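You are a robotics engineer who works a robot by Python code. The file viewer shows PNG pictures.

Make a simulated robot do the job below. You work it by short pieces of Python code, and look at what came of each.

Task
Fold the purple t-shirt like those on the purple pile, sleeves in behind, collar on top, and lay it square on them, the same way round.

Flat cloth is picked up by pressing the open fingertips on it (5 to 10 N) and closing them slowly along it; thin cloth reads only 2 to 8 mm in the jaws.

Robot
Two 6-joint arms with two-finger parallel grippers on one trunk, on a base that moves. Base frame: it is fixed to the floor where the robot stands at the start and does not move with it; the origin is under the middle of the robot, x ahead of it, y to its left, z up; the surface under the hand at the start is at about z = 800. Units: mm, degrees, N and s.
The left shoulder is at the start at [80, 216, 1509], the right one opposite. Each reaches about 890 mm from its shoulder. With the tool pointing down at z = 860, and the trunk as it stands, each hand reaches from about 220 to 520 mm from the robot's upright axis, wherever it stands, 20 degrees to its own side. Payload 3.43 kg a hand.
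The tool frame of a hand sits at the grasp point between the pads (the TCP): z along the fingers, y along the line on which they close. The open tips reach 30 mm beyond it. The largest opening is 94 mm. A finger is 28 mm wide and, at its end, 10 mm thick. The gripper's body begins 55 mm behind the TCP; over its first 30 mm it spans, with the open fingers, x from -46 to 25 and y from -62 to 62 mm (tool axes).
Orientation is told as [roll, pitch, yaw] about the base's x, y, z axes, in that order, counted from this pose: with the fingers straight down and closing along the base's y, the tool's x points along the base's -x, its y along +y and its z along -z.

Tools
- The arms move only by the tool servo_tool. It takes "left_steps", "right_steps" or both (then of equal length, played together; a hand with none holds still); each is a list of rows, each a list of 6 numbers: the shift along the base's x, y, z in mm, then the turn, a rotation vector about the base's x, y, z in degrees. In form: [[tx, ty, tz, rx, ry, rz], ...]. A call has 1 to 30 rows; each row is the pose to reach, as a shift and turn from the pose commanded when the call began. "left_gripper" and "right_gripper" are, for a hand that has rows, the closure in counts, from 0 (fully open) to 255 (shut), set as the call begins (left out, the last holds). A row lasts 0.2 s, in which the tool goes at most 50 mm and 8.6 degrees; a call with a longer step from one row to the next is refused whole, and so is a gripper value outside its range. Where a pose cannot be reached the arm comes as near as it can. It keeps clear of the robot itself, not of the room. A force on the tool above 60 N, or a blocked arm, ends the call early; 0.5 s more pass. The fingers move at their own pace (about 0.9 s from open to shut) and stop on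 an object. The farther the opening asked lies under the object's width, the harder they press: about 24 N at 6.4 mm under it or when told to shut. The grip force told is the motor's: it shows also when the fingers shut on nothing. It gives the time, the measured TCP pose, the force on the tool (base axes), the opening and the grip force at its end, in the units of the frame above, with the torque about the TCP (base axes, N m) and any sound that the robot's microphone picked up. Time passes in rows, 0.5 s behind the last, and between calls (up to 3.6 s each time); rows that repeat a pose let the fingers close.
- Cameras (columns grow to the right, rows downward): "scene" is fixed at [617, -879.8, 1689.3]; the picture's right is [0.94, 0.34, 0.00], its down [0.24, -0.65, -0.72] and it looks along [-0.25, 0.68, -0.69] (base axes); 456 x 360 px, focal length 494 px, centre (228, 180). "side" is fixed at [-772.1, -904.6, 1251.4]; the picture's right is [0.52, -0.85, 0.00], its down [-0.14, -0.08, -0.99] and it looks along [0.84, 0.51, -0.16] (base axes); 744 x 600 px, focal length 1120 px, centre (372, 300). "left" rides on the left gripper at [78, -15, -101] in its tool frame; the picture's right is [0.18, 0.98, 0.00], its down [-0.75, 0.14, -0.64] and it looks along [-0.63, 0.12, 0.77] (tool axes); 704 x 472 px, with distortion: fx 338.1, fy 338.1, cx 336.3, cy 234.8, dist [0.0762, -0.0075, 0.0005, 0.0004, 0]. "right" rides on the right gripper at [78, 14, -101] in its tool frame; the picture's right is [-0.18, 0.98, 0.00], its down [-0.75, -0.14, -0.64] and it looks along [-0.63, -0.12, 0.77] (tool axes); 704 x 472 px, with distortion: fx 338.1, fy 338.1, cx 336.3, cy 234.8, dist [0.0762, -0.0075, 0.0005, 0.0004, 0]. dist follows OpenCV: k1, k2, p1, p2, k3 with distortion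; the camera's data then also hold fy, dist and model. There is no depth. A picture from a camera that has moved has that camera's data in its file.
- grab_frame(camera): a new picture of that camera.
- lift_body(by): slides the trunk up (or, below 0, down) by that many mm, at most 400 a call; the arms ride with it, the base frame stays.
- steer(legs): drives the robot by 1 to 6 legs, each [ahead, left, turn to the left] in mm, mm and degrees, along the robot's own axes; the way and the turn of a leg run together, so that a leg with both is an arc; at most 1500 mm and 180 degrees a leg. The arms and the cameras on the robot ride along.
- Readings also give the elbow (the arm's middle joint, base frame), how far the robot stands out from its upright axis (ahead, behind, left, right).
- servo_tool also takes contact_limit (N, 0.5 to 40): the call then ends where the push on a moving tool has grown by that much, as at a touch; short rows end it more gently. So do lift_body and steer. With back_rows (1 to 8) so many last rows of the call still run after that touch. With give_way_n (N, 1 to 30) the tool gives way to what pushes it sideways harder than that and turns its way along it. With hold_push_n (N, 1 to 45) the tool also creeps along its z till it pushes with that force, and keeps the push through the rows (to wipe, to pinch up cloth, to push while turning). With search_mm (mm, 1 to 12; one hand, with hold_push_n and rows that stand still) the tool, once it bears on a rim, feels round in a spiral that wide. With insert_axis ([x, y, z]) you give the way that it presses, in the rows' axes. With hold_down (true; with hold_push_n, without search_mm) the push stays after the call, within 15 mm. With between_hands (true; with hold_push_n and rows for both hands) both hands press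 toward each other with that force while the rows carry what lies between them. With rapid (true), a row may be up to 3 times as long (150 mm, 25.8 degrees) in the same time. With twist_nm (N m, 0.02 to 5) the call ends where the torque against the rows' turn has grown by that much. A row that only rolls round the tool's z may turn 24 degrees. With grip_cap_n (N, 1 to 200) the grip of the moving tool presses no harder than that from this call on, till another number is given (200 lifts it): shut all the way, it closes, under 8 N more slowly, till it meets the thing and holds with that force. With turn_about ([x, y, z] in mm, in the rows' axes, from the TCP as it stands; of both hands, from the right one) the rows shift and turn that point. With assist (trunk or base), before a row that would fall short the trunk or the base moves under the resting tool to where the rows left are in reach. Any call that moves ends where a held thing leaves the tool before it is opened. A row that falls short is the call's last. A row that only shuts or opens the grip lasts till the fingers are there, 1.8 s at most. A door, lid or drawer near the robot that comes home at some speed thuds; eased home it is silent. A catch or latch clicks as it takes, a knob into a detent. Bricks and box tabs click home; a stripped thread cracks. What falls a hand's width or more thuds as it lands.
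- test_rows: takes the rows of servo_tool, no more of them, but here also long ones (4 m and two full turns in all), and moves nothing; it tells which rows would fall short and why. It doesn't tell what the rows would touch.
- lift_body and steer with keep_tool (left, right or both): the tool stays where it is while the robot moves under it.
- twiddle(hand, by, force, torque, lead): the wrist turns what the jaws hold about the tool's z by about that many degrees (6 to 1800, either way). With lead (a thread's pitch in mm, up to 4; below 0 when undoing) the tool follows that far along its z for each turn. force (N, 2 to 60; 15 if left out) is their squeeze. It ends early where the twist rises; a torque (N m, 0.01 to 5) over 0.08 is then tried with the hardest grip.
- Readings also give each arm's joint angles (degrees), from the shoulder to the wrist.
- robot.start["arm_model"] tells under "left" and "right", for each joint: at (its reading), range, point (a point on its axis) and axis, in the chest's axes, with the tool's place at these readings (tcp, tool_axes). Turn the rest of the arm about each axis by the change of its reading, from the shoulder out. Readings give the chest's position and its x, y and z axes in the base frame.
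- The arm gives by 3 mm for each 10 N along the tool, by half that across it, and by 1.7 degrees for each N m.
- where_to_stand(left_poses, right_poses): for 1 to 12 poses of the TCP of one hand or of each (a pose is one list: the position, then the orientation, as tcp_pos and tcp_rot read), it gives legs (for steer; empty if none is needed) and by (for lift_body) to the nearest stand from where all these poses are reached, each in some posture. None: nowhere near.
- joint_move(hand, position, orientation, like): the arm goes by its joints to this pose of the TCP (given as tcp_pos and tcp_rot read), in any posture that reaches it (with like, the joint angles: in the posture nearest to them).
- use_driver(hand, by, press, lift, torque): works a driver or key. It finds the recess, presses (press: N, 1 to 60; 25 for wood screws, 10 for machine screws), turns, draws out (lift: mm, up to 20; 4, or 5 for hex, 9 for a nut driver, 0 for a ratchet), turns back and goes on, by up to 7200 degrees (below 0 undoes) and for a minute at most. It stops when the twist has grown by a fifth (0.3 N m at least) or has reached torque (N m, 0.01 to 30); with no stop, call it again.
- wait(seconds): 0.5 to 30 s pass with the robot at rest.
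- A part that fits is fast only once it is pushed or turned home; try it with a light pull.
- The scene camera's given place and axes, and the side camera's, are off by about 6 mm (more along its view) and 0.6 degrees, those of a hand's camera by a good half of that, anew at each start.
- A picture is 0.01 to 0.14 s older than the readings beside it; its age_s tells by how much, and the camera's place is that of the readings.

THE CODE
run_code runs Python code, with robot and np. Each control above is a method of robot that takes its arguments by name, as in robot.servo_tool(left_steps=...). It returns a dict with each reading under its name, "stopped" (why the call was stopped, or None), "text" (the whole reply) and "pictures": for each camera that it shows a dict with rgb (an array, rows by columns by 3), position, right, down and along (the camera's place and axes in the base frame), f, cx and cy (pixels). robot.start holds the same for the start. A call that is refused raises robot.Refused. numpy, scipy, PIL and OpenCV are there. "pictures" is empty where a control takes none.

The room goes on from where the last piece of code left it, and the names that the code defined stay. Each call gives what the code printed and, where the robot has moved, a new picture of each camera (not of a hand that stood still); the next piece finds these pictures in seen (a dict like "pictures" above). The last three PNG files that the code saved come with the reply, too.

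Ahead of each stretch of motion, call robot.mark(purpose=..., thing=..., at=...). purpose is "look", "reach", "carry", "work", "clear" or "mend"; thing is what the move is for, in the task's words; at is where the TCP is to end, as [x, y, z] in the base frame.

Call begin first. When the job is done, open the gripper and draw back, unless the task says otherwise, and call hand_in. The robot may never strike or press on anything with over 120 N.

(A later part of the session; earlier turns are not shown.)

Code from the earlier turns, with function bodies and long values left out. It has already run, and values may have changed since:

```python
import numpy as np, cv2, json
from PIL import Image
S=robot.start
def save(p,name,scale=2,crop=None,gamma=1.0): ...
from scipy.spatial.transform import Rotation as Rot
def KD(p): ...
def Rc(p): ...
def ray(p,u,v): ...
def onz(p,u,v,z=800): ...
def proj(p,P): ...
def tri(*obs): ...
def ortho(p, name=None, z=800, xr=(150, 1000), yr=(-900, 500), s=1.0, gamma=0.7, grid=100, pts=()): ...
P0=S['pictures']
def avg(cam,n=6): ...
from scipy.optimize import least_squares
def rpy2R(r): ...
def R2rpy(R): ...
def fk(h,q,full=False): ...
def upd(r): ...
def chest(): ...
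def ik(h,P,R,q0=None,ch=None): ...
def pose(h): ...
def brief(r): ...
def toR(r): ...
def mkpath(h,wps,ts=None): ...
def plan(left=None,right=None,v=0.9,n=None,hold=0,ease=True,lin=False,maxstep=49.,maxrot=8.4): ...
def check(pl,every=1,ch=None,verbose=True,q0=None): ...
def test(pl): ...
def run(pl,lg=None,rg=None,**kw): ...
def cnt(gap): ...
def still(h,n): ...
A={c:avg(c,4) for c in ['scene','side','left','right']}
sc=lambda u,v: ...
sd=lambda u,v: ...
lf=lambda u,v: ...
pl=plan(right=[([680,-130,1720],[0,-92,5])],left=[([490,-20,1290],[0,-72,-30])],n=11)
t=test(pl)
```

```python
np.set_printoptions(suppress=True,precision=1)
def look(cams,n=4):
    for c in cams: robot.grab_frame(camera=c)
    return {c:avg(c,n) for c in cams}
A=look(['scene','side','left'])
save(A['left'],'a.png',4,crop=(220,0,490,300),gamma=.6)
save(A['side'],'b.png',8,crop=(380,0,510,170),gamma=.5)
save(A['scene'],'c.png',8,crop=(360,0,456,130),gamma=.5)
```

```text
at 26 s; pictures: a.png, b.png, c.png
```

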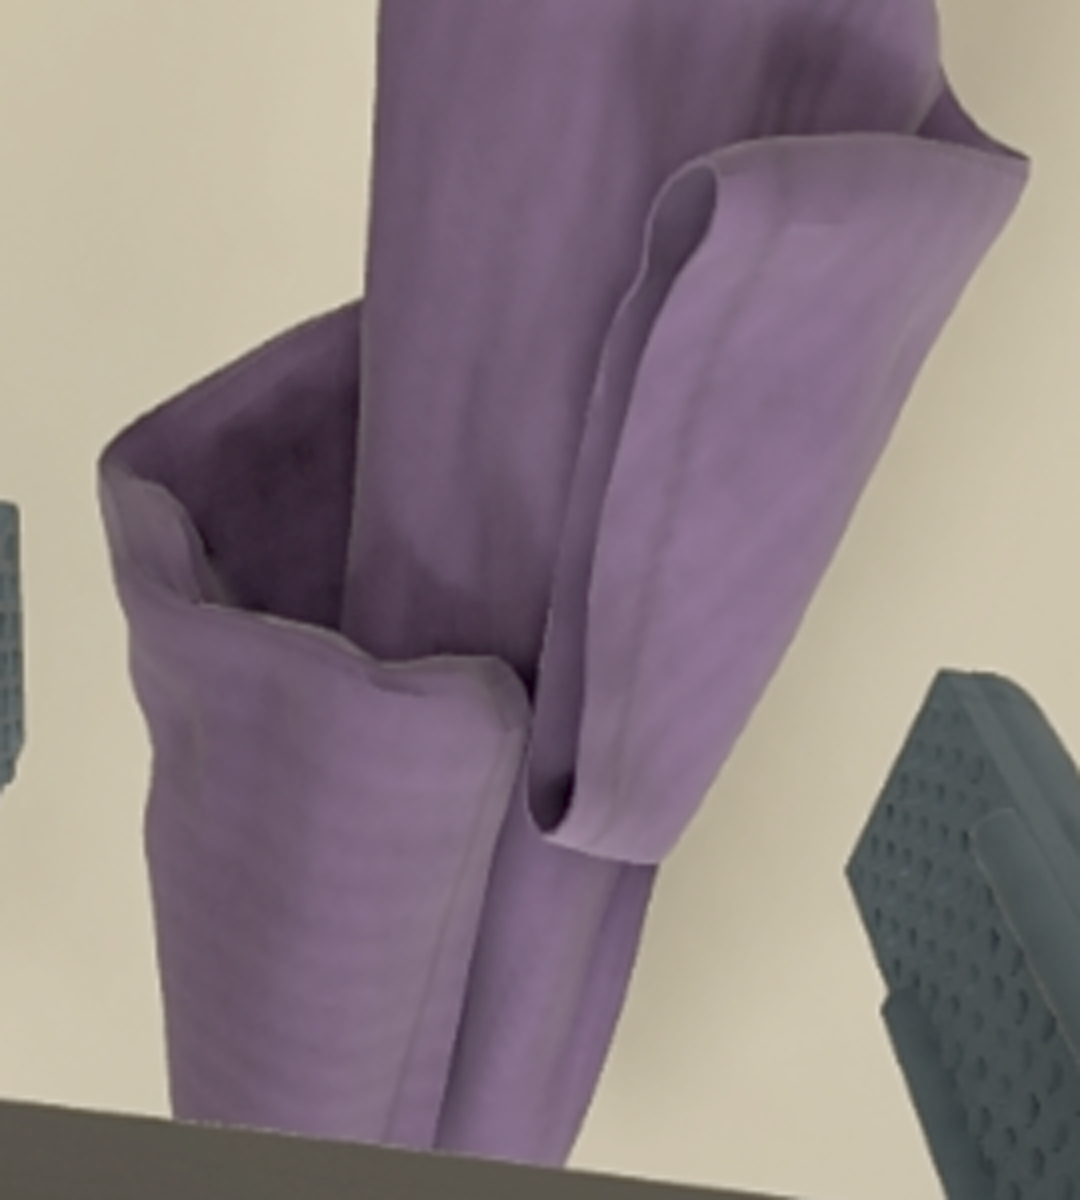

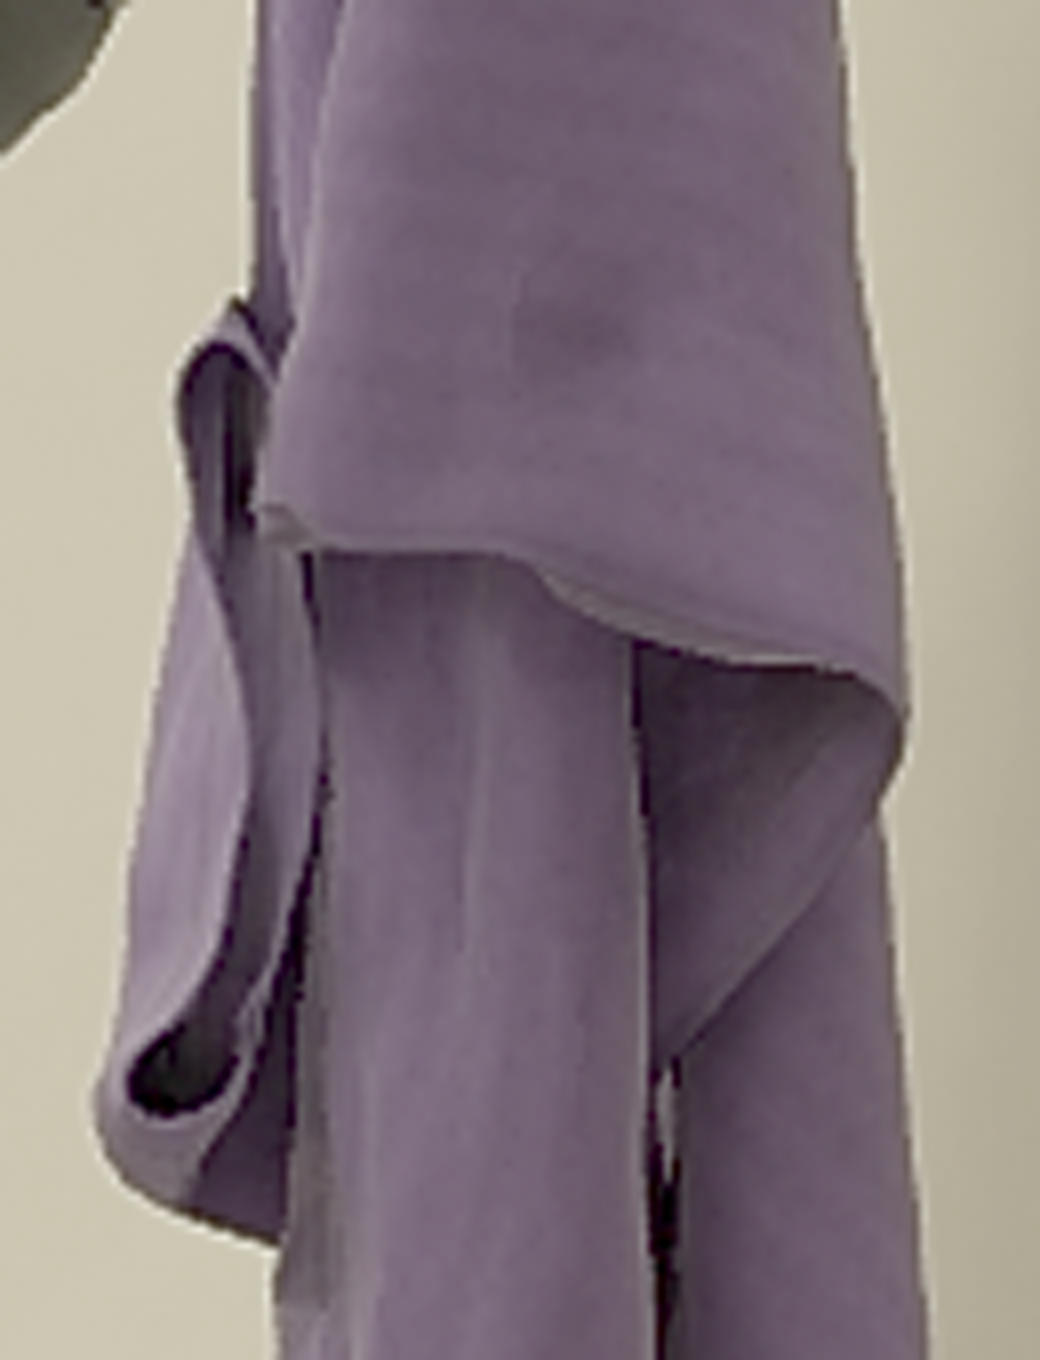

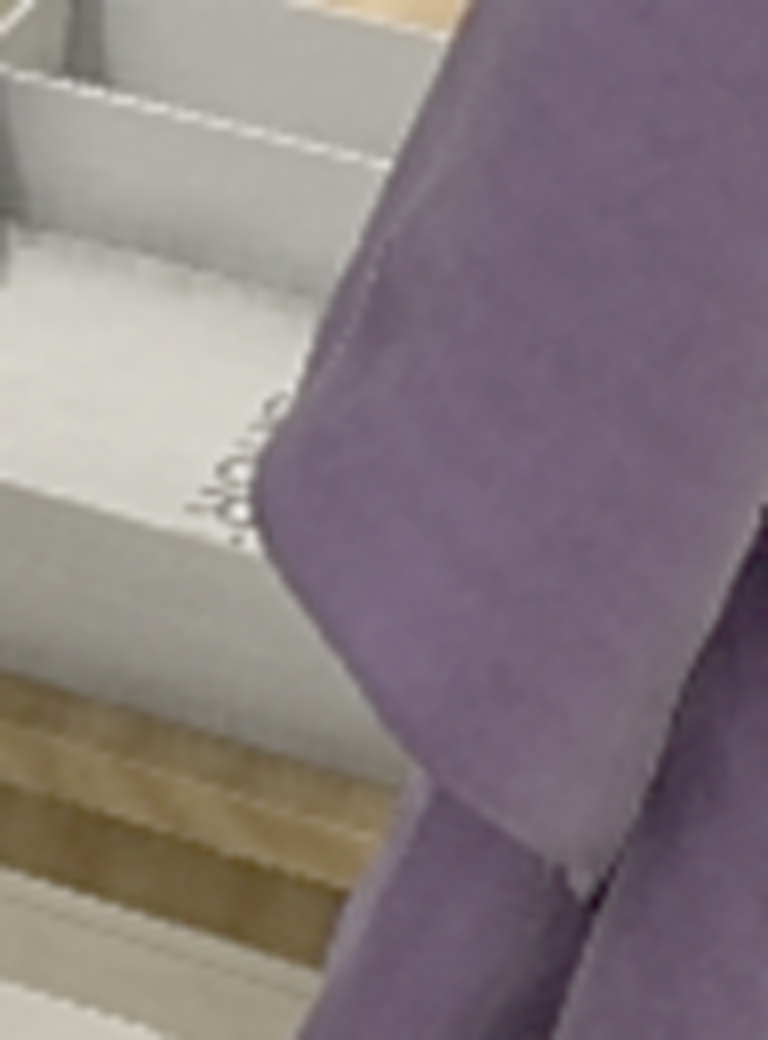

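```python
lf=lambda u,v:(A['left'],220+u/4,v/4); sd=lambda u,v:(A['side'],380+u/8,v/8); sc=lambda u,v:(A['scene'],360+u/8,v/8)
def dens(pts,n=30):
    pts=np.array(pts,float); return np.vstack([np.linspace(pts[i],pts[i+1],n,endpoint=False) for i in range(len(pts)-1)]+[pts[-1:]])
edge_s=dens([(260,510),(300,550),(480,553),(560,600),(640,645),(760,668),(860,675),(905,720),(880,800),(680,1060)])
for uv in [(525,715),(495,658),(380,662),(330,628),(200,602),(160,485),(102,460),(250,350),(360,298)]:
    res=[tri(lf(*uv),sd(*e)) for e in edge_s]; i=int(np.argmin([x[1][0] for x in res]))
    print(uv,edge_s[i],res[i])
print('cuff',tri(lf(550,835),sd(215,335)),tri(lf(700,160),sd(160,1120)))
print('far',tri(lf(102,460),sd(905,720),sc(580,900)))
for uv in[(525,715),(495,658),(380,662),(330,628),(200,602)]:
    print(uv,[tri(lf(*uv),sc(*e)) for e in[(255,490),(330,640)]])
```

```text
(525, 715) [474.  552.9] (array([ 721.4, -109.3, 1322.2]), [0.0, 0.0])
(495, 658) [581.3 612. ] (array([ 732.6, -126. , 1311.4]), [0.1, 0.1])
(380, 662) [554.7 596.9] (array([ 693.2, -140.9, 1312.7]), [0.0, 0.0])
(330, 628) [610.7 628.5] (array([ 688.9, -154.5, 1306.8]), [0.0, 0.0])
(200, 602) [632.  640.5] (array([ 659.1, -174.1, 1303.4]), [0.1, 0.1])
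(160, 485) [890.8 765.3] (array([ 687.8, -210.8, 1282. ]), [0.0, 0.0])
(102, 460) [883.3 789.3] (array([ 671.9, -217. , 1277.6]), [0.0, 0.0])
(250, 350) [746.7 973.3] (array([ 684.8, -184.7, 1245.6]), [0.0, 0.0])
(360, 298) [ 680. 1060.] (array([ 699.3, -164.3, 1229.7]), [0.3, 0.3])
cuff (array([ 682.6,  -79.6, 1350.9]), [9.9, 9.9]) (array([ 663.7,  -73.9, 1209.2]), [10.0, 10.0])
far (array([ 688.4, -226.8, 1278.5]), [3.2, 16.6, 16.4])
(525, 715) [(array([ 624.9,  -82.7, 1279.6]), [24.7, 24.7]), (array([ 647.3,  -99.3, 1273.4]), [38.2, 38.2])]
(495, 658) [(array([ 625.8,  -89. , 1276. ]), [18.6, 18.6]), (array([ 648.6, -106.3, 1269.6]), [31.4, 31.4])]
(380, 662) [(array([ 625.8, -112.8, 1285.5]), [15.5, 15.5]), (array([ 648.2, -132. , 1280.3]), [27.6, 27.6])]
(330, 628) [(array([ 625.7, -123.3, 1285.7]), [10.7, 10.7]), (array([ 648.2, -143.4, 1280.6]), [22.2, 22.2])]
(200, 602) [(array([ 624.9, -151.7, 1293.4]), [3.7, 3.7]), (array([ 646.9, -174.2, 1289.4]), [14.1, 14.1])]
at 26 s; pictures: none, as the robot has not moved
```

```python
L1=dict(A['left']); L1=dict(L1)
Rl=rpy2R([-0.3,-60.0,-51.8]); 
def handcam(h,P,R,base):
    P0_,R0_=np.array(S[h+'_tcp_pos']),rpy2R(S[h+'_tcp_rot']); p0=S['pictures'][h]; T=R@R0_.T
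    d=dict(base); d['position']=P+T@(p0['position']-P0_)
    for k in('right','down','along'): d[k]=T@p0[k]
    return d
Lp=handcam('left',np.array([460.1,219.6,1149.9])+np.array([119.6,21.4,.6]),Rl,L1)
lp=lambda u,v:(Lp,150+u/5,20+v/5)
print('fold',tri(lf(1030,160),lp(705,890)))
print('fold side',tri(lf(1030,160),sd(95,1110)), tri(lp(705,890),sd(95,1110)))
print('cuff corner',tri(lf(700,160),sd(160,1120)))
for uv in[(940,70),(830,135),(660,860),(840,520)]:
    print(uv,[onz(A['left'],*lf(*uv)[1:],z).round() for z in (1180,1190,1200)] if uv[1]<200 else [onz(A['left'],*lf(*uv)[1:],z).round() for z in (1250,1270,1330,1340)])
print(A['left']['position'], ray(*lf(1030,160)))
print('neck',tri(lp(150,325),(A['side'],419,259)))
```

```text
fold (array([ 757.5,  -28.7, 1173. ]), [4.4, 4.4])
fold side (array([ 717.6,  -25.2, 1202.3]), [17.8, 17.8]) (array([ 747.1,  -15.7, 1193.3]), [25.7, 25.7])
cuff corner (array([ 663.7,  -73.9, 1209.2]), [10.0, 10.0])
(940, 70) [array([ 676.,  -36., 1180.]), array([ 632.,  -26., 1190.]), array([ 589.,  -17., 1200.])]
(830, 135) [array([ 734.,  -68., 1180.]), array([ 682.,  -54., 1190.]), array([ 630.,  -40., 1200.])]
(660, 860) [array([ 386.,   25., 1250.]), array([ 453.,    8., 1270.]), array([ 653.,  -45., 1330.]), array([ 687.,  -54., 1340.])]
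(840, 520) [array([ 449.,   14., 1250.]), array([1111., -117., 1270.]), array([3096., -508., 1330.]), array([3427., -573., 1340.])]
[ 379.3   27.2 1247.9] [ 1.  -0.1 -0.2]
neck (array([ 642.9, -121.8, 1053.3]), [4.8, 4.8])
at 26 s; pictures: none, as the robot has not moved
```

```python
pl=plan(right=[([680,-150,1720],[0,-85,60])],left=[([520,70,1250],[0,-74,-50]),([610,120,1195],[0,-78,-76])],n=14); check(pl); t=test(pl)
if 'short' not in t['text']:
    robot.mark(purpose='reach',thing='purple t-shirt shoulder',at=[640,-30,1190])
    r=run(pl)
```

```text
left rows 14 max err 0.0 at 0 qend [ 11.6  22.9   0.   82.4  77.8 -90.9 -74.5] max dq 12.0
right rows 14 max err 0.0 at 0 qend [ 12.6  75.8   0.   83.   72.  -88.5 -20.2] max dq 7.0
every row is in reach
t 29.5 stopped: None
  left [609.9, 120.2, 1195.3] [0.6, -78.3, -76.7] F [2.0, 1.5, -0.3] gap 94.0 gf 0.1 q [11.7, 22.9, 0.0, 82.4, 78.1, -90.9, -74.7]
  right [679.8, -151.1, 1719.8] [-0.9, -85.0, 60.7] F [-5.9, -1.7, -6.2] gap 5.5 gf 2.2 q [12.7, 75.7, 0.0, 83.2, 71.9, -88.5, -20.1]
  chest [0.6, -0.1, 1508.4] [0.5, 4.6, -0.1]
  wall 44.7
at 30 s; pictures: scene, right, left, side
```

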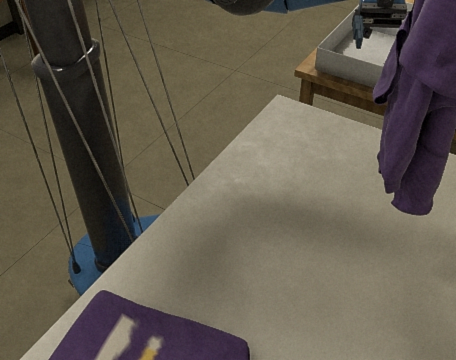

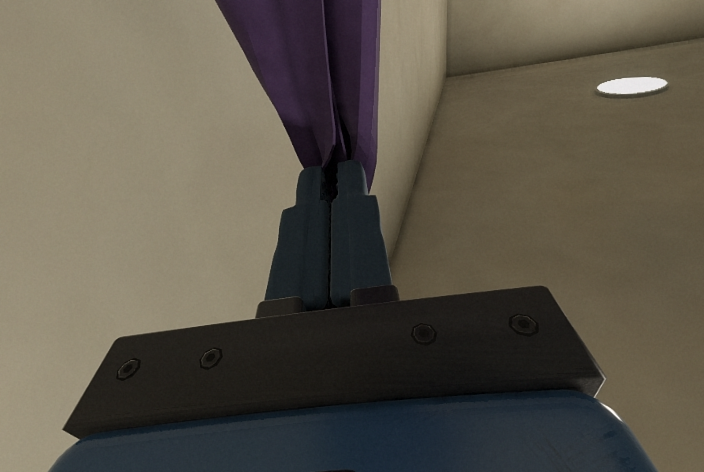

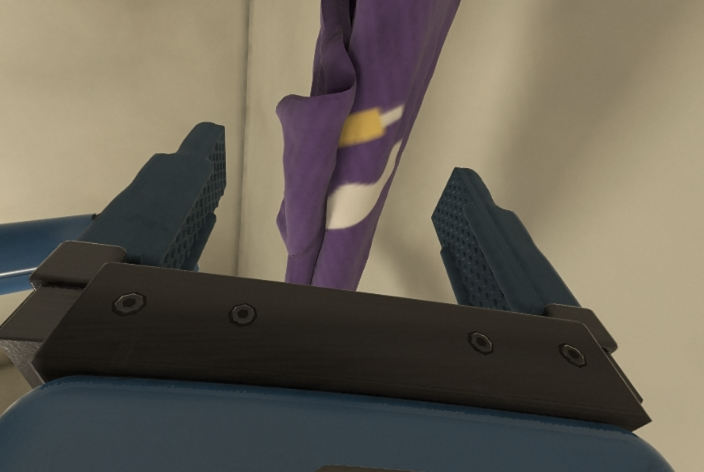

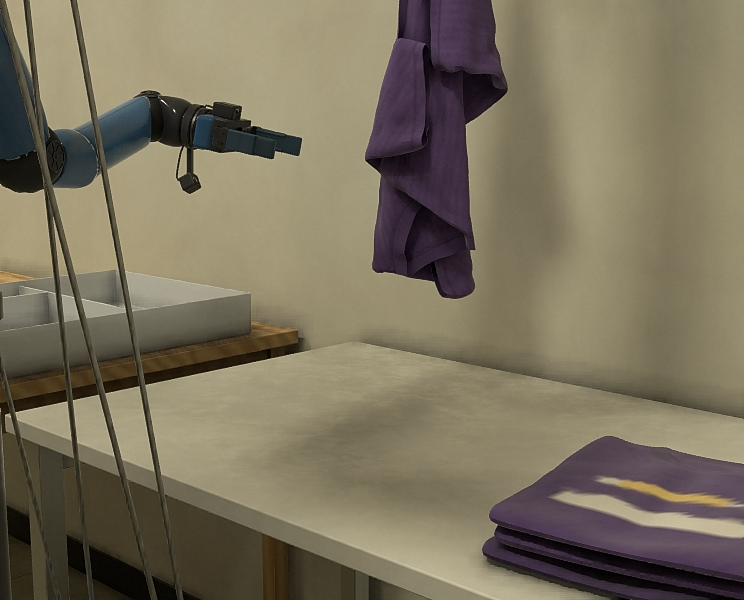

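```python
A=look(['scene','side','left'],3)
save(A['left'],'a.png',4,crop=(230,0,470,300),gamma=.6)
save(A['side'],'b.png',4,crop=(340,0,530,310),gamma=.5)
save(A['scene'],'c.png',5,crop=(340,0,456,230),gamma=.5)
```

```text
at 31 s; pictures: a.png, b.png, c.png
```

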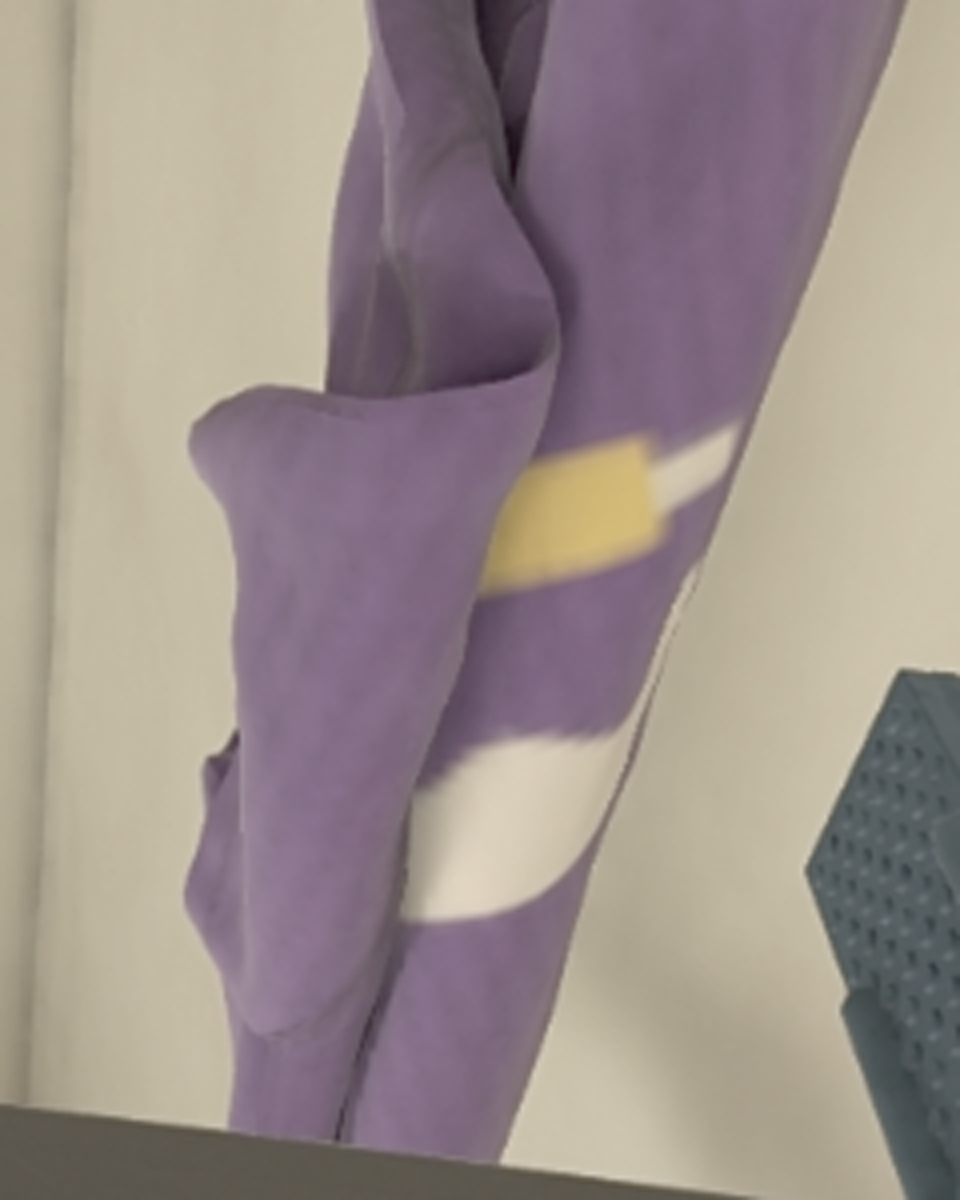

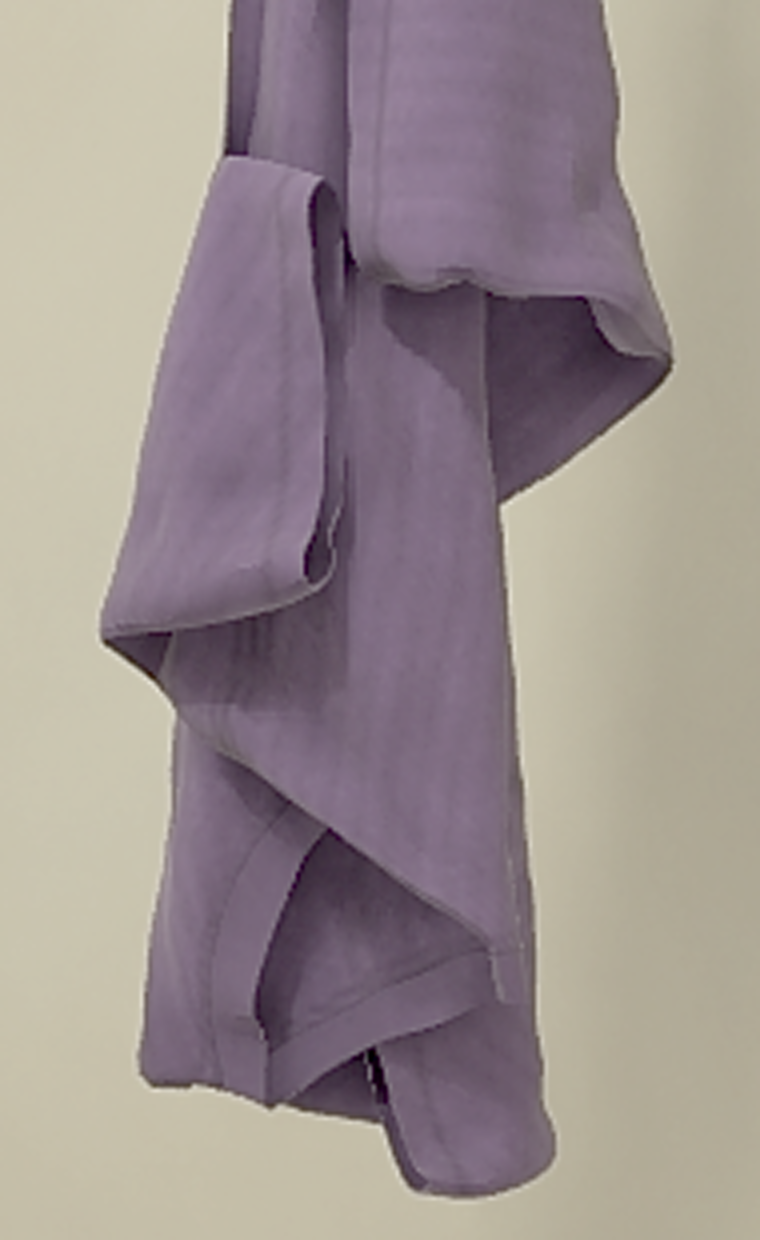

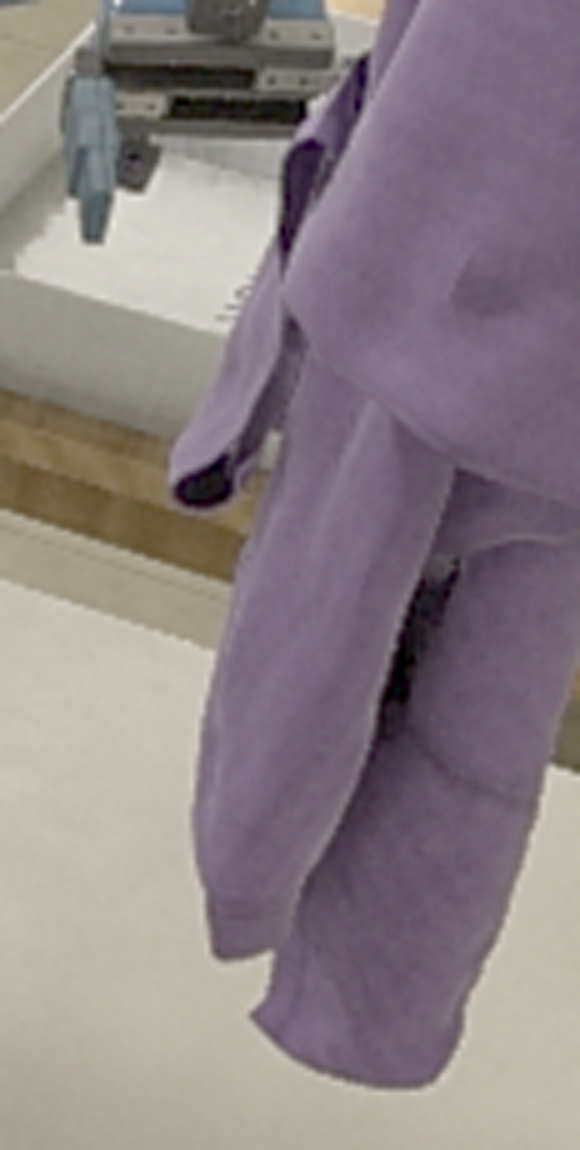

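```python
def tips(P,rpy,gap):
    R=toR(rpy); P=np.array(P,float); return [P+R@np.array([0,s*(gap/2+5),30]) for s in(1,-1)]
cal=[]
a=tips([260,-290.7,1049.2],[0,0,0],94); b=tips([505.4,-9.8,1048.4],[0,0,0],94); c=tips([372.6,-253.2,832.9],[0,-15,0],62); d=tips([609.9,120.2,1195.3],[0.6,-78.3,-76.7],94); e=tips([490.0,-19.5,1290.1],[0.4,-71.8,-30.1],94); f=tips([460.1,219.6,1149.9],[-0.3,-60.0,-51.8],94)
side_obs=[(a[0],343,318.5),(a[1],426,327.5),(b[0],271,271.5),(c[0],381,475),(c[1],432,485),(d[0],299,146),(d[1],273,149.5),(e[1],335,83)]
scene_obs=[(a[1],145,205.5),(a[0],168.5,169.5),(b[1],307,143),(c[1],217,268),(d[1],358.5,46.5),(f[1],303.5,38.5)]
CAL={}
for cam,obs in(('side',side_obs),('scene',scene_obs)):
    p=S['pictures'][cam]; X=np.array([o[0] for o in obs]); U=np.array([o[1:] for o in obs])
    print(cam,(proj(p,X)-U).round(1).tolist())
    def mod(x):
        q=dict(p); T=Rot.from_rotvec(np.radians(x[:3])).as_matrix()
        for k in('right','down','along'): q[k]=T@p[k]
        q['position']=p['position']+x[3:]; return q
    s=least_squares(lambda x:np.r_[(proj(mod(x),X)-U).ravel(),x[:3]/.6,x[3:]/7],np.zeros(6))
    q=mod(s.x); print(s.x.round(2).tolist(),(proj(q,X)-U).round(1).tolist()); CAL[cam]={k:q[k] for k in('right','down','along','position')}
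def fix(p,cam):
    p=dict(p); p.update(CAL.get(cam,{})); return p
def look(cams,n=3):
    for c in cams[:1]: robot.grab_frame(camera=c)
    return {c:fix(avg(c,n),c) for c in cams}
for c_ in CAL: A[c_]=fix(A[c_],c_); P0[c_+'c']=fix(P0[c_],c_)
lf=lambda u,v:(A['left'],230+u/4,v/4); sd=lambda u,v:(A['side'],340+u/4,v/4); sc=lambda u,v:(A['scene'],340+u/5,v/5)
print('fold',tri(lf(555,362),sd(102,638)))
print('cuff',tri(lf(205,420),sd(320,590),sc(195,505)))
print('top',tri(lf(275,1035),sd(228,156)))
print('tablecorner',tri((P0['scenec'],278,95),(P0['sidec'],4,416)))
```

```text
side [[1.6, 10.0], [0.5, 10.4], [1.4, 11.3], [2.1, 6.2], [2.0, 6.1], [1.7, 12.1], [2.2, 11.1], [1.0, 12.3]]
[-0.48, 0.16, -0.05, 13.19, 9.01, -5.2] [[-0.1, 0.2], [-0.1, 1.2], [-1.0, 1.1], [-0.1, -1.5], [0.3, -1.2], [0.3, 0.9], [0.4, -0.4], [0.3, -0.1]]
scene [[0.5, 0.7], [0.7, 0.8], [3.0, 1.0], [1.1, 2.9], [6.3, -2.1], [5.0, -0.2]]
[-0.07, -0.0, -0.51, 2.38, -12.13, 10.68] [[0.0, -0.2], [-0.6, 0.4], [-0.7, 0.2], [-0.3, 0.7], [0.9, -1.5], [0.7, 0.6]]
fold (array([ 667.7,  -16.1, 1165.8]), [7.5, 7.5])
cuff (array([ 627.8, -128.1, 1195.5]), [3.4, 1.8, 4.2])
top (array([ 651.9,  -78.2, 1343.8]), [2.0, 2.0])
tablecorner (array([330.9, 406.9, 798.1]), [3.4, 3.4])
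at 31 s; pictures: none, as the robot has not moved
```

```python
A1=A
pl=plan(left=[([655,45,1190],[0,-82,-86])],n=4); check(pl)
r=run(pl,lg=cnt(54))
A=look(['left','side'],3)
save(A['left'],'a.png',3,crop=(180,0,540,310),gamma=.6)
```

```text
left rows 4 max err 0.0 at 0 qend [  3.3  35.8   0.   57.6  82.  -89.7 -86.5] max dq 9.0
t 32.0 stopped: None
  left [655.3, 44.7, 1190.1] [-1.3, -81.7, -84.8] F [3.1, 1.7, -1.0] gap 54.0 gf 0.0 q [3.2, 36.0, 0.0, 57.5, 81.7, -89.8, -86.2]
  right [679.5, -150.4, 1719.9] [-0.9, -85.0, 60.6] F [-6.2, -1.7, -6.4] gap 5.5 gf 2.8 q [12.7, 75.7, 0.0, 83.3, 71.8, -88.5, -20.1]
  chest [0.3, 0.3, 1508.4] [0.5, 4.6, -0.1]
  wall 19.8
at 32 s; pictures: scene, left, side, a.png
```

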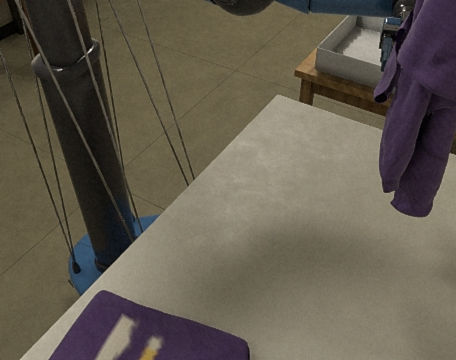

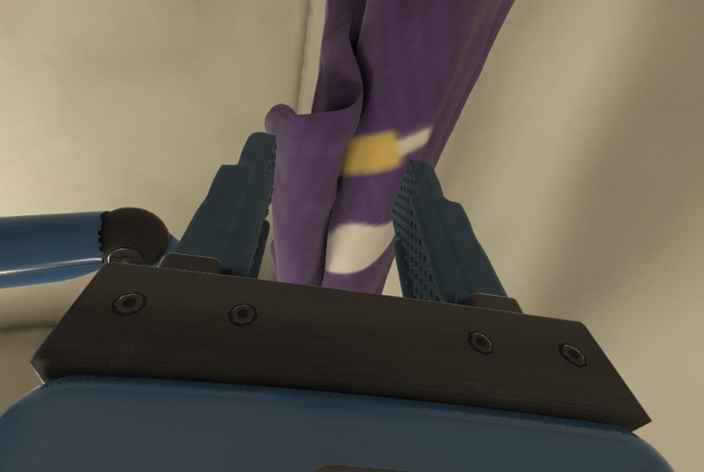

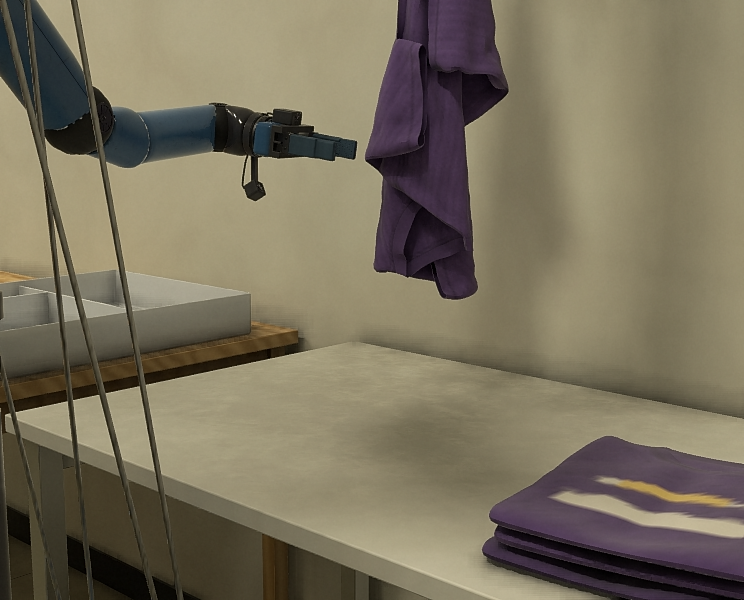

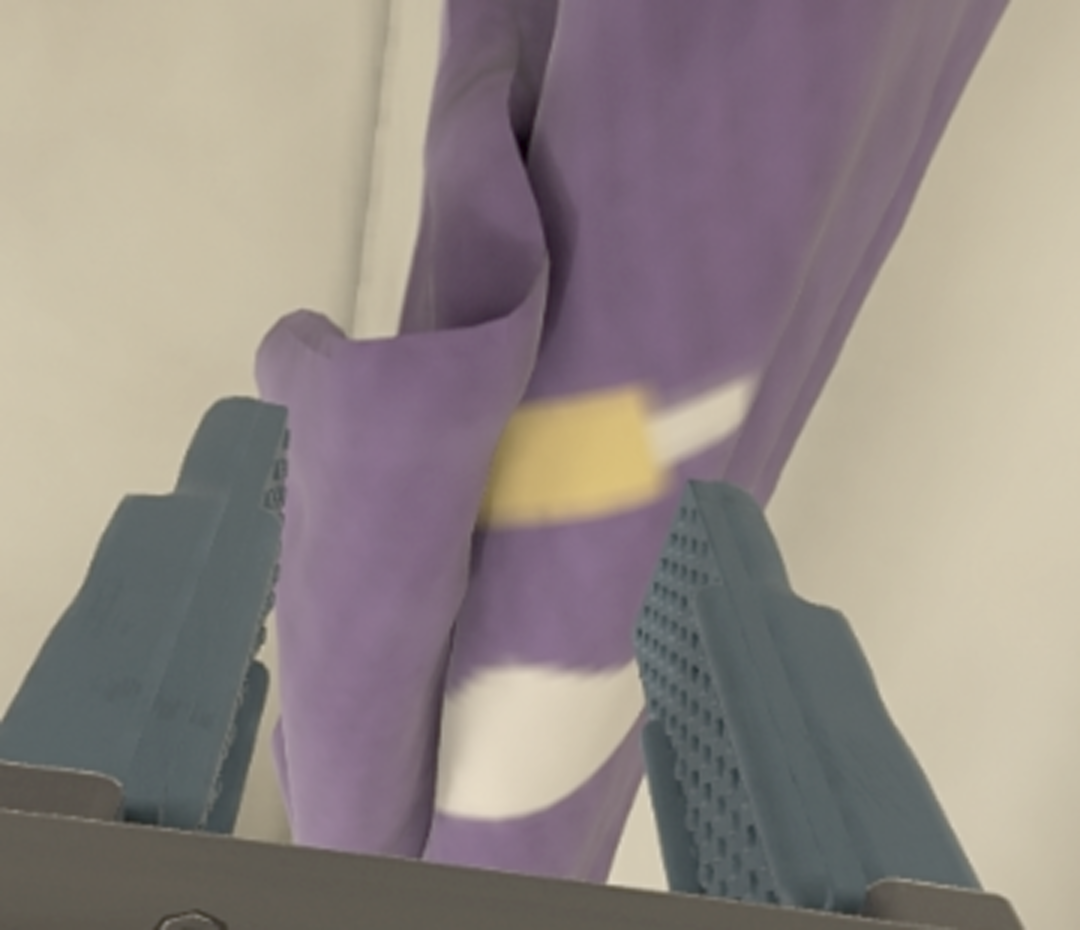

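```python
l1=lambda u,v:(A1['left'],230+u/4,v/4); l2=lambda u,v:(A['left'],180+u/3,v/3)
print('yellow corner',tri(l1(652,435),l2(645,385)),tri(l1(668,540),l2(665,490)))
print('white end',tri(l1(742,420),l2(755,372)))
print('apex',tri(l1(545,370),l2(515,315)),tri(l2(520,312),(A['side'],365.5,159.5)))
print('cuff',tri(l1(190,440),l2(256,365)))
print('yellow l',[tri(l2(500,527),l1(u,600-(u-480)*.25)) for u in(480,500,520,540)])
```

```text
yellow corner (array([ 688.6,  -16.3, 1166.4]), [1.4, 1.4]) (array([ 699.8,  -21.4, 1185.3]), [1.7, 1.7])
white end (array([ 708.3,  -20.2, 1162. ]), [1.3, 1.3])
apex (array([ 663.4,  -11.2, 1158.2]), [1.3, 1.3]) (array([ 664.7,  -18.9, 1165.7]), [7.8, 7.8])
cuff (array([ 618.7, -104.3, 1195.1]), [0.7, 0.7])
yellow l [(array([ 678. ,  -58.4, 1210.8]), [1.1, 1.1]), (array([ 674.5,  -39.5, 1204. ]), [1.7, 1.7]), (array([ 671.3,  -22.7, 1198. ]), [2.2, 2.2]), (array([ 668.6,   -7.8, 1192.7]), [2.7, 2.7])]
at 32 s; pictures: none, as the robot has not moved
```

```python
pl=plan(left=[([656,12,1191],[0,-79,-97]),([651,-17,1186],[0,-78,-98])],n=6); check(pl)
r=run(pl,lg=cnt(40))
A=look(['left','side'],2)
save(A['left'],'a.png',3,crop=(180,0,540,310),gamma=.6)
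save(A['side'],'b.png',6,crop=(300,60,470,220),gamma=.6)
```

```text
left rows 6 max err 0.0 at 0 qend [ -3.3  45.5   0.   41.7  77.7 -94.  -93.7] max dq 5.0
t 34.2 stopped: None
  left [651.3, -17.1, 1185.0] [0.5, -78.6, -98.3] F [3.3, 3.7, 0.3] gap 40.0 gf 0.0 q [-3.2, 45.4, 0.0, 41.5, 78.3, -93.9, -94.1]
  right [680.0, -150.7, 1719.7] [-0.6, -85.0, 60.4] F [-6.2, -1.5, -5.8] gap 5.5 gf 2.8 q [12.7, 75.7, 0.0, 83.3, 71.8, -88.5, -20.1]
  chest [0.7, 0.1, 1508.4] [0.5, 4.6, -0.1]
  wall 23.6
at 35 s; pictures: scene, left, side, a.png, b.png
```

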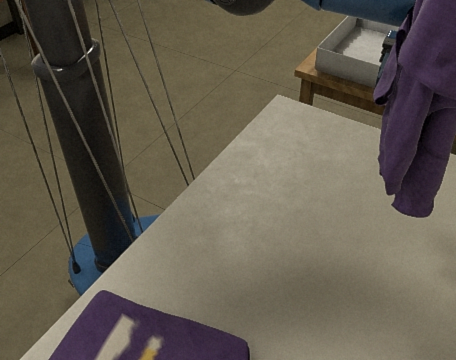

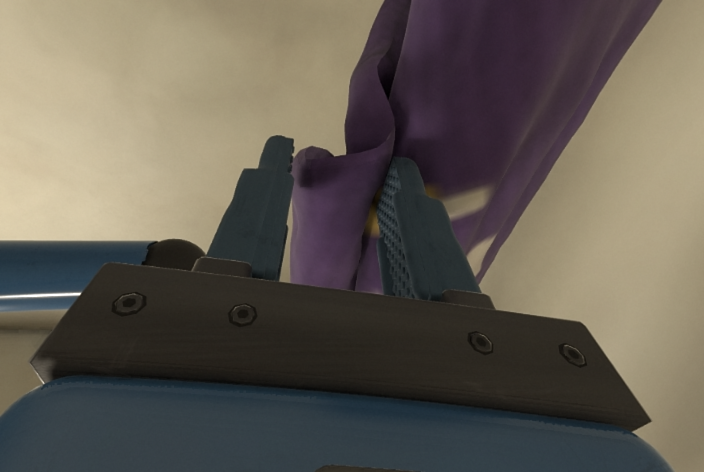

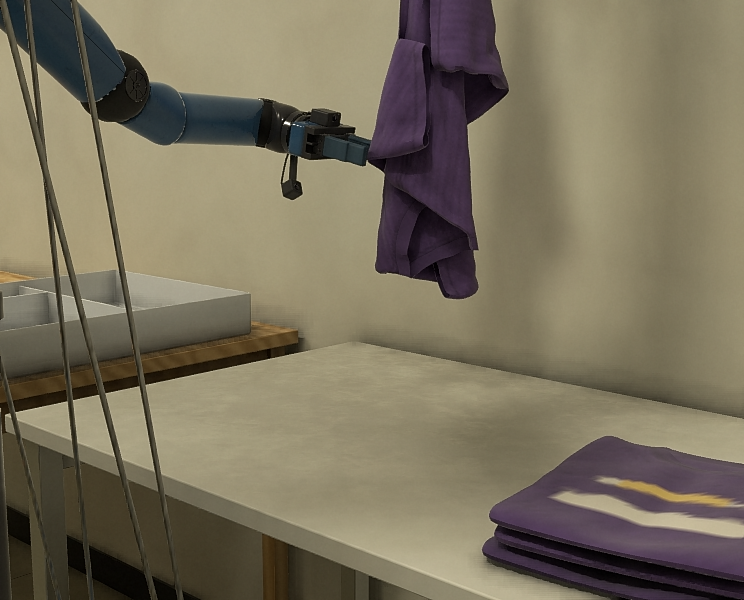

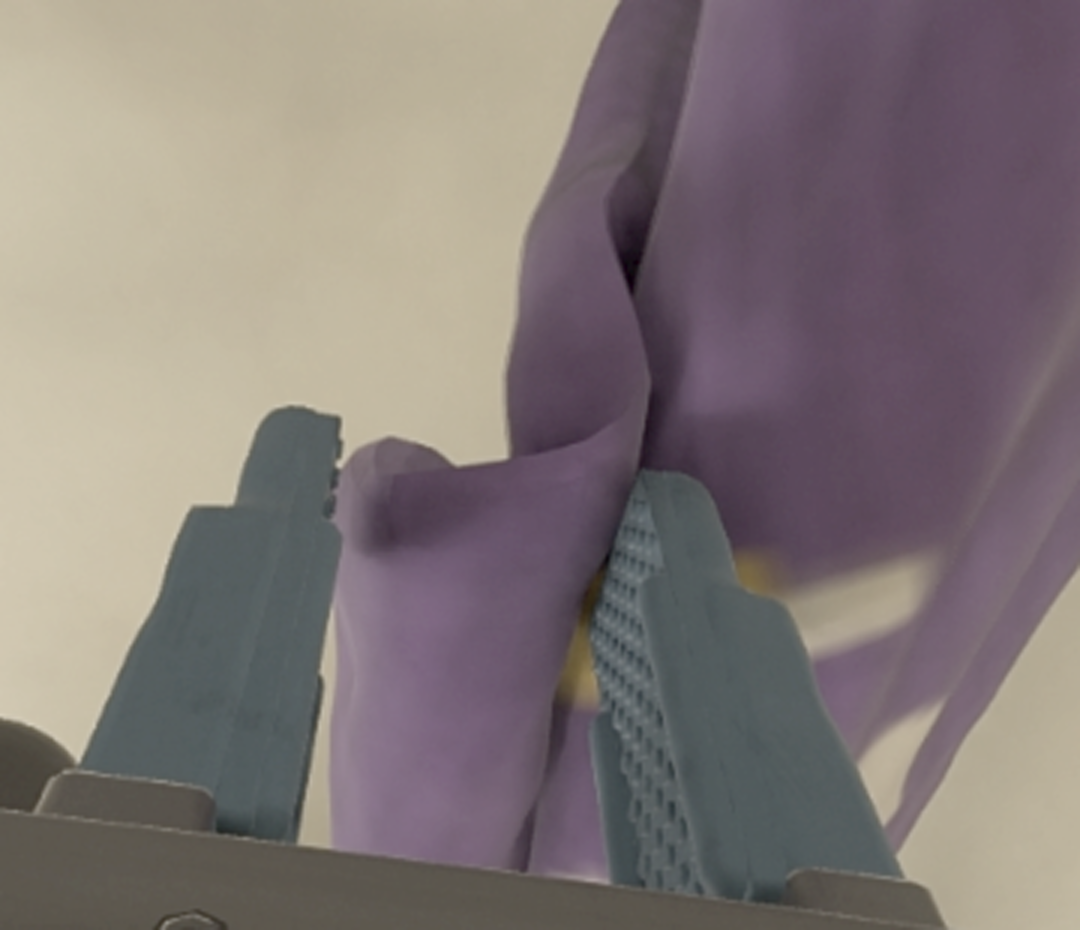

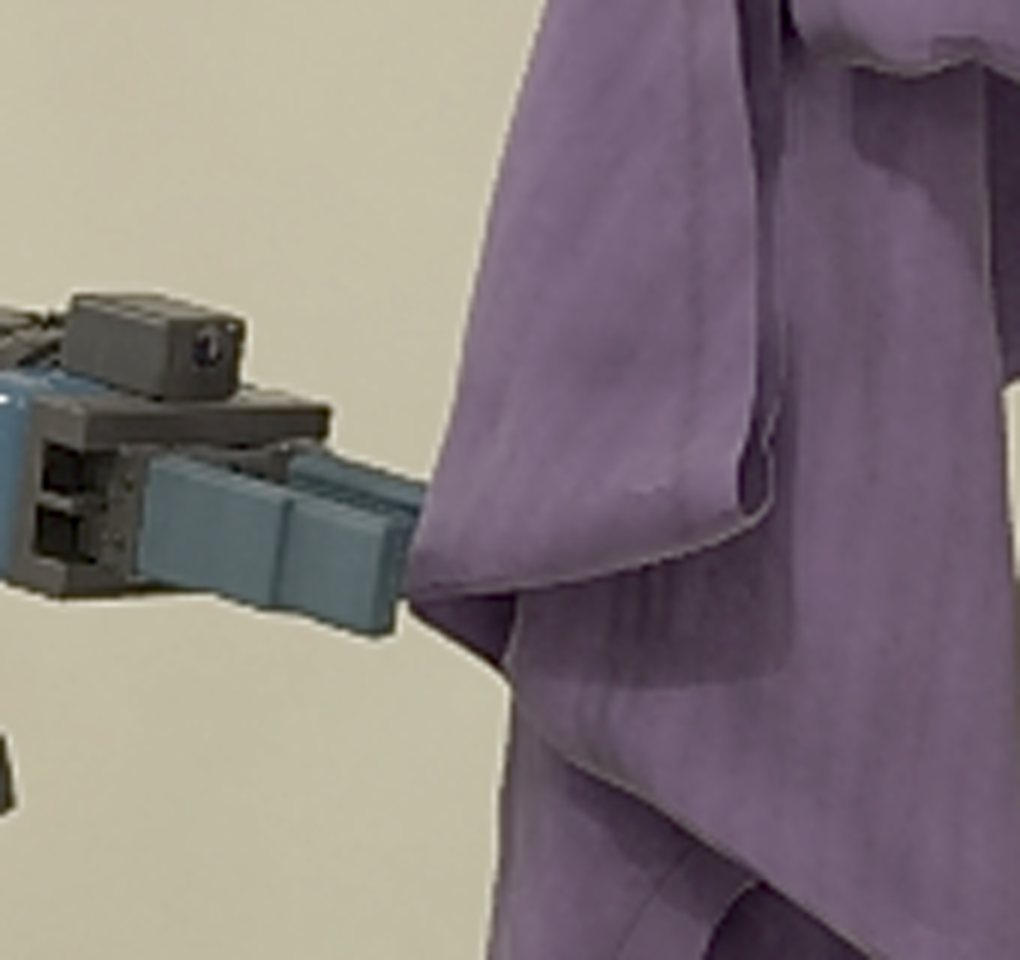

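```python
P,R=pose('left')
X,e=tri((A['left'],180+620/3,425/3),(A['side'],300+410/6,60+600/6)); print(X,e,R.T@(X-P))
for t_ in tips(P,R,40):
    print(t_,(proj(A['side'],t_)-[300,60])*6,(proj(A['left'],t_+R[:,0]*14)-[180,0])*3)
p=A['left']; 
for d in(110,120,130,140,150,160,170):
    Y=p['position']+ray(p,180+620/3,425/3)*d; print(d,Y,R.T@(Y-P),(proj(A['side'],Y)-[300,60])*6)
```

```text
[ 663.2  -25.5 1163.3] [9.8, 9.8] [20.  12.9 10.8]
[ 672.1  -49.6 1179.1] [[520.8 576.4]] [[654.4 490. ]]
[ 622.5  -42.8 1179. ] [[391.3 582.5]] [[302.8 428.4]]
110 [ 662.3   -9.2 1150.1] [36.1  9.8 -2.2] [[359.8 691.1]]
120 [ 663.1  -19.  1152. ] [32.3 11.9  6.8] [[395.1 684.4]]
130 [ 663.9  -28.8 1154. ] [28.5 14.1 15.8] [[430.6 677.8]]
140 [ 664.8  -38.6 1155.9] [24.7 16.2 24.8] [[466.3 671. ]]
150 [ 665.6  -48.3 1157.9] [20.9 18.4 33.8] [[502.2 664.3]]
160 [ 666.4  -58.1 1159.8] [17.1 20.5 42.8] [[538.2 657.5]]
170 [ 667.2  -67.9 1161.7] [13.3 22.6 51.8] [[574.5 650.7]]
at 35 s; pictures: none, as the robot has not moved
```

```python
A=look(['left','side'],3)
im=cv2.resize((255*(A['left']['rgb']/255.)**.6).astype(np.uint8),None,fx=3,fy=3,interpolation=cv2.INTER_CUBIC)
for (u,v),col in [((410,600),(255,0,0)),((510,680),(0,255,0)),((750,520),(0,0,255)),((580,575),(255,255,0))]:
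    d=ray(A['side'],300+u/6,60+v/6);o=A['side']['position']
    for x in range(600,720,10):
        Y=o+d*(x-o[0])/d[0]; q=proj(A['left'],Y)[0]*3+1
        cv2.circle(im,(int(q[0]),int(q[1])),3,col,-1); cv2.putText(im,str(x),(int(q[0]),int(q[1])-5),0,.35,col,1)
Image.fromarray(im[100:1000,540:1620]).save('a.png')
save(A['side'],'b.png',10,crop=(330,110,450,200),gamma=.5)
print(A['left']['position'],A['left']['along'])
```

```text
[ 652.9   97.9 1129.3] [-0.  -0.9  0.5]
at 35 s; pictures: a.png, b.png
```

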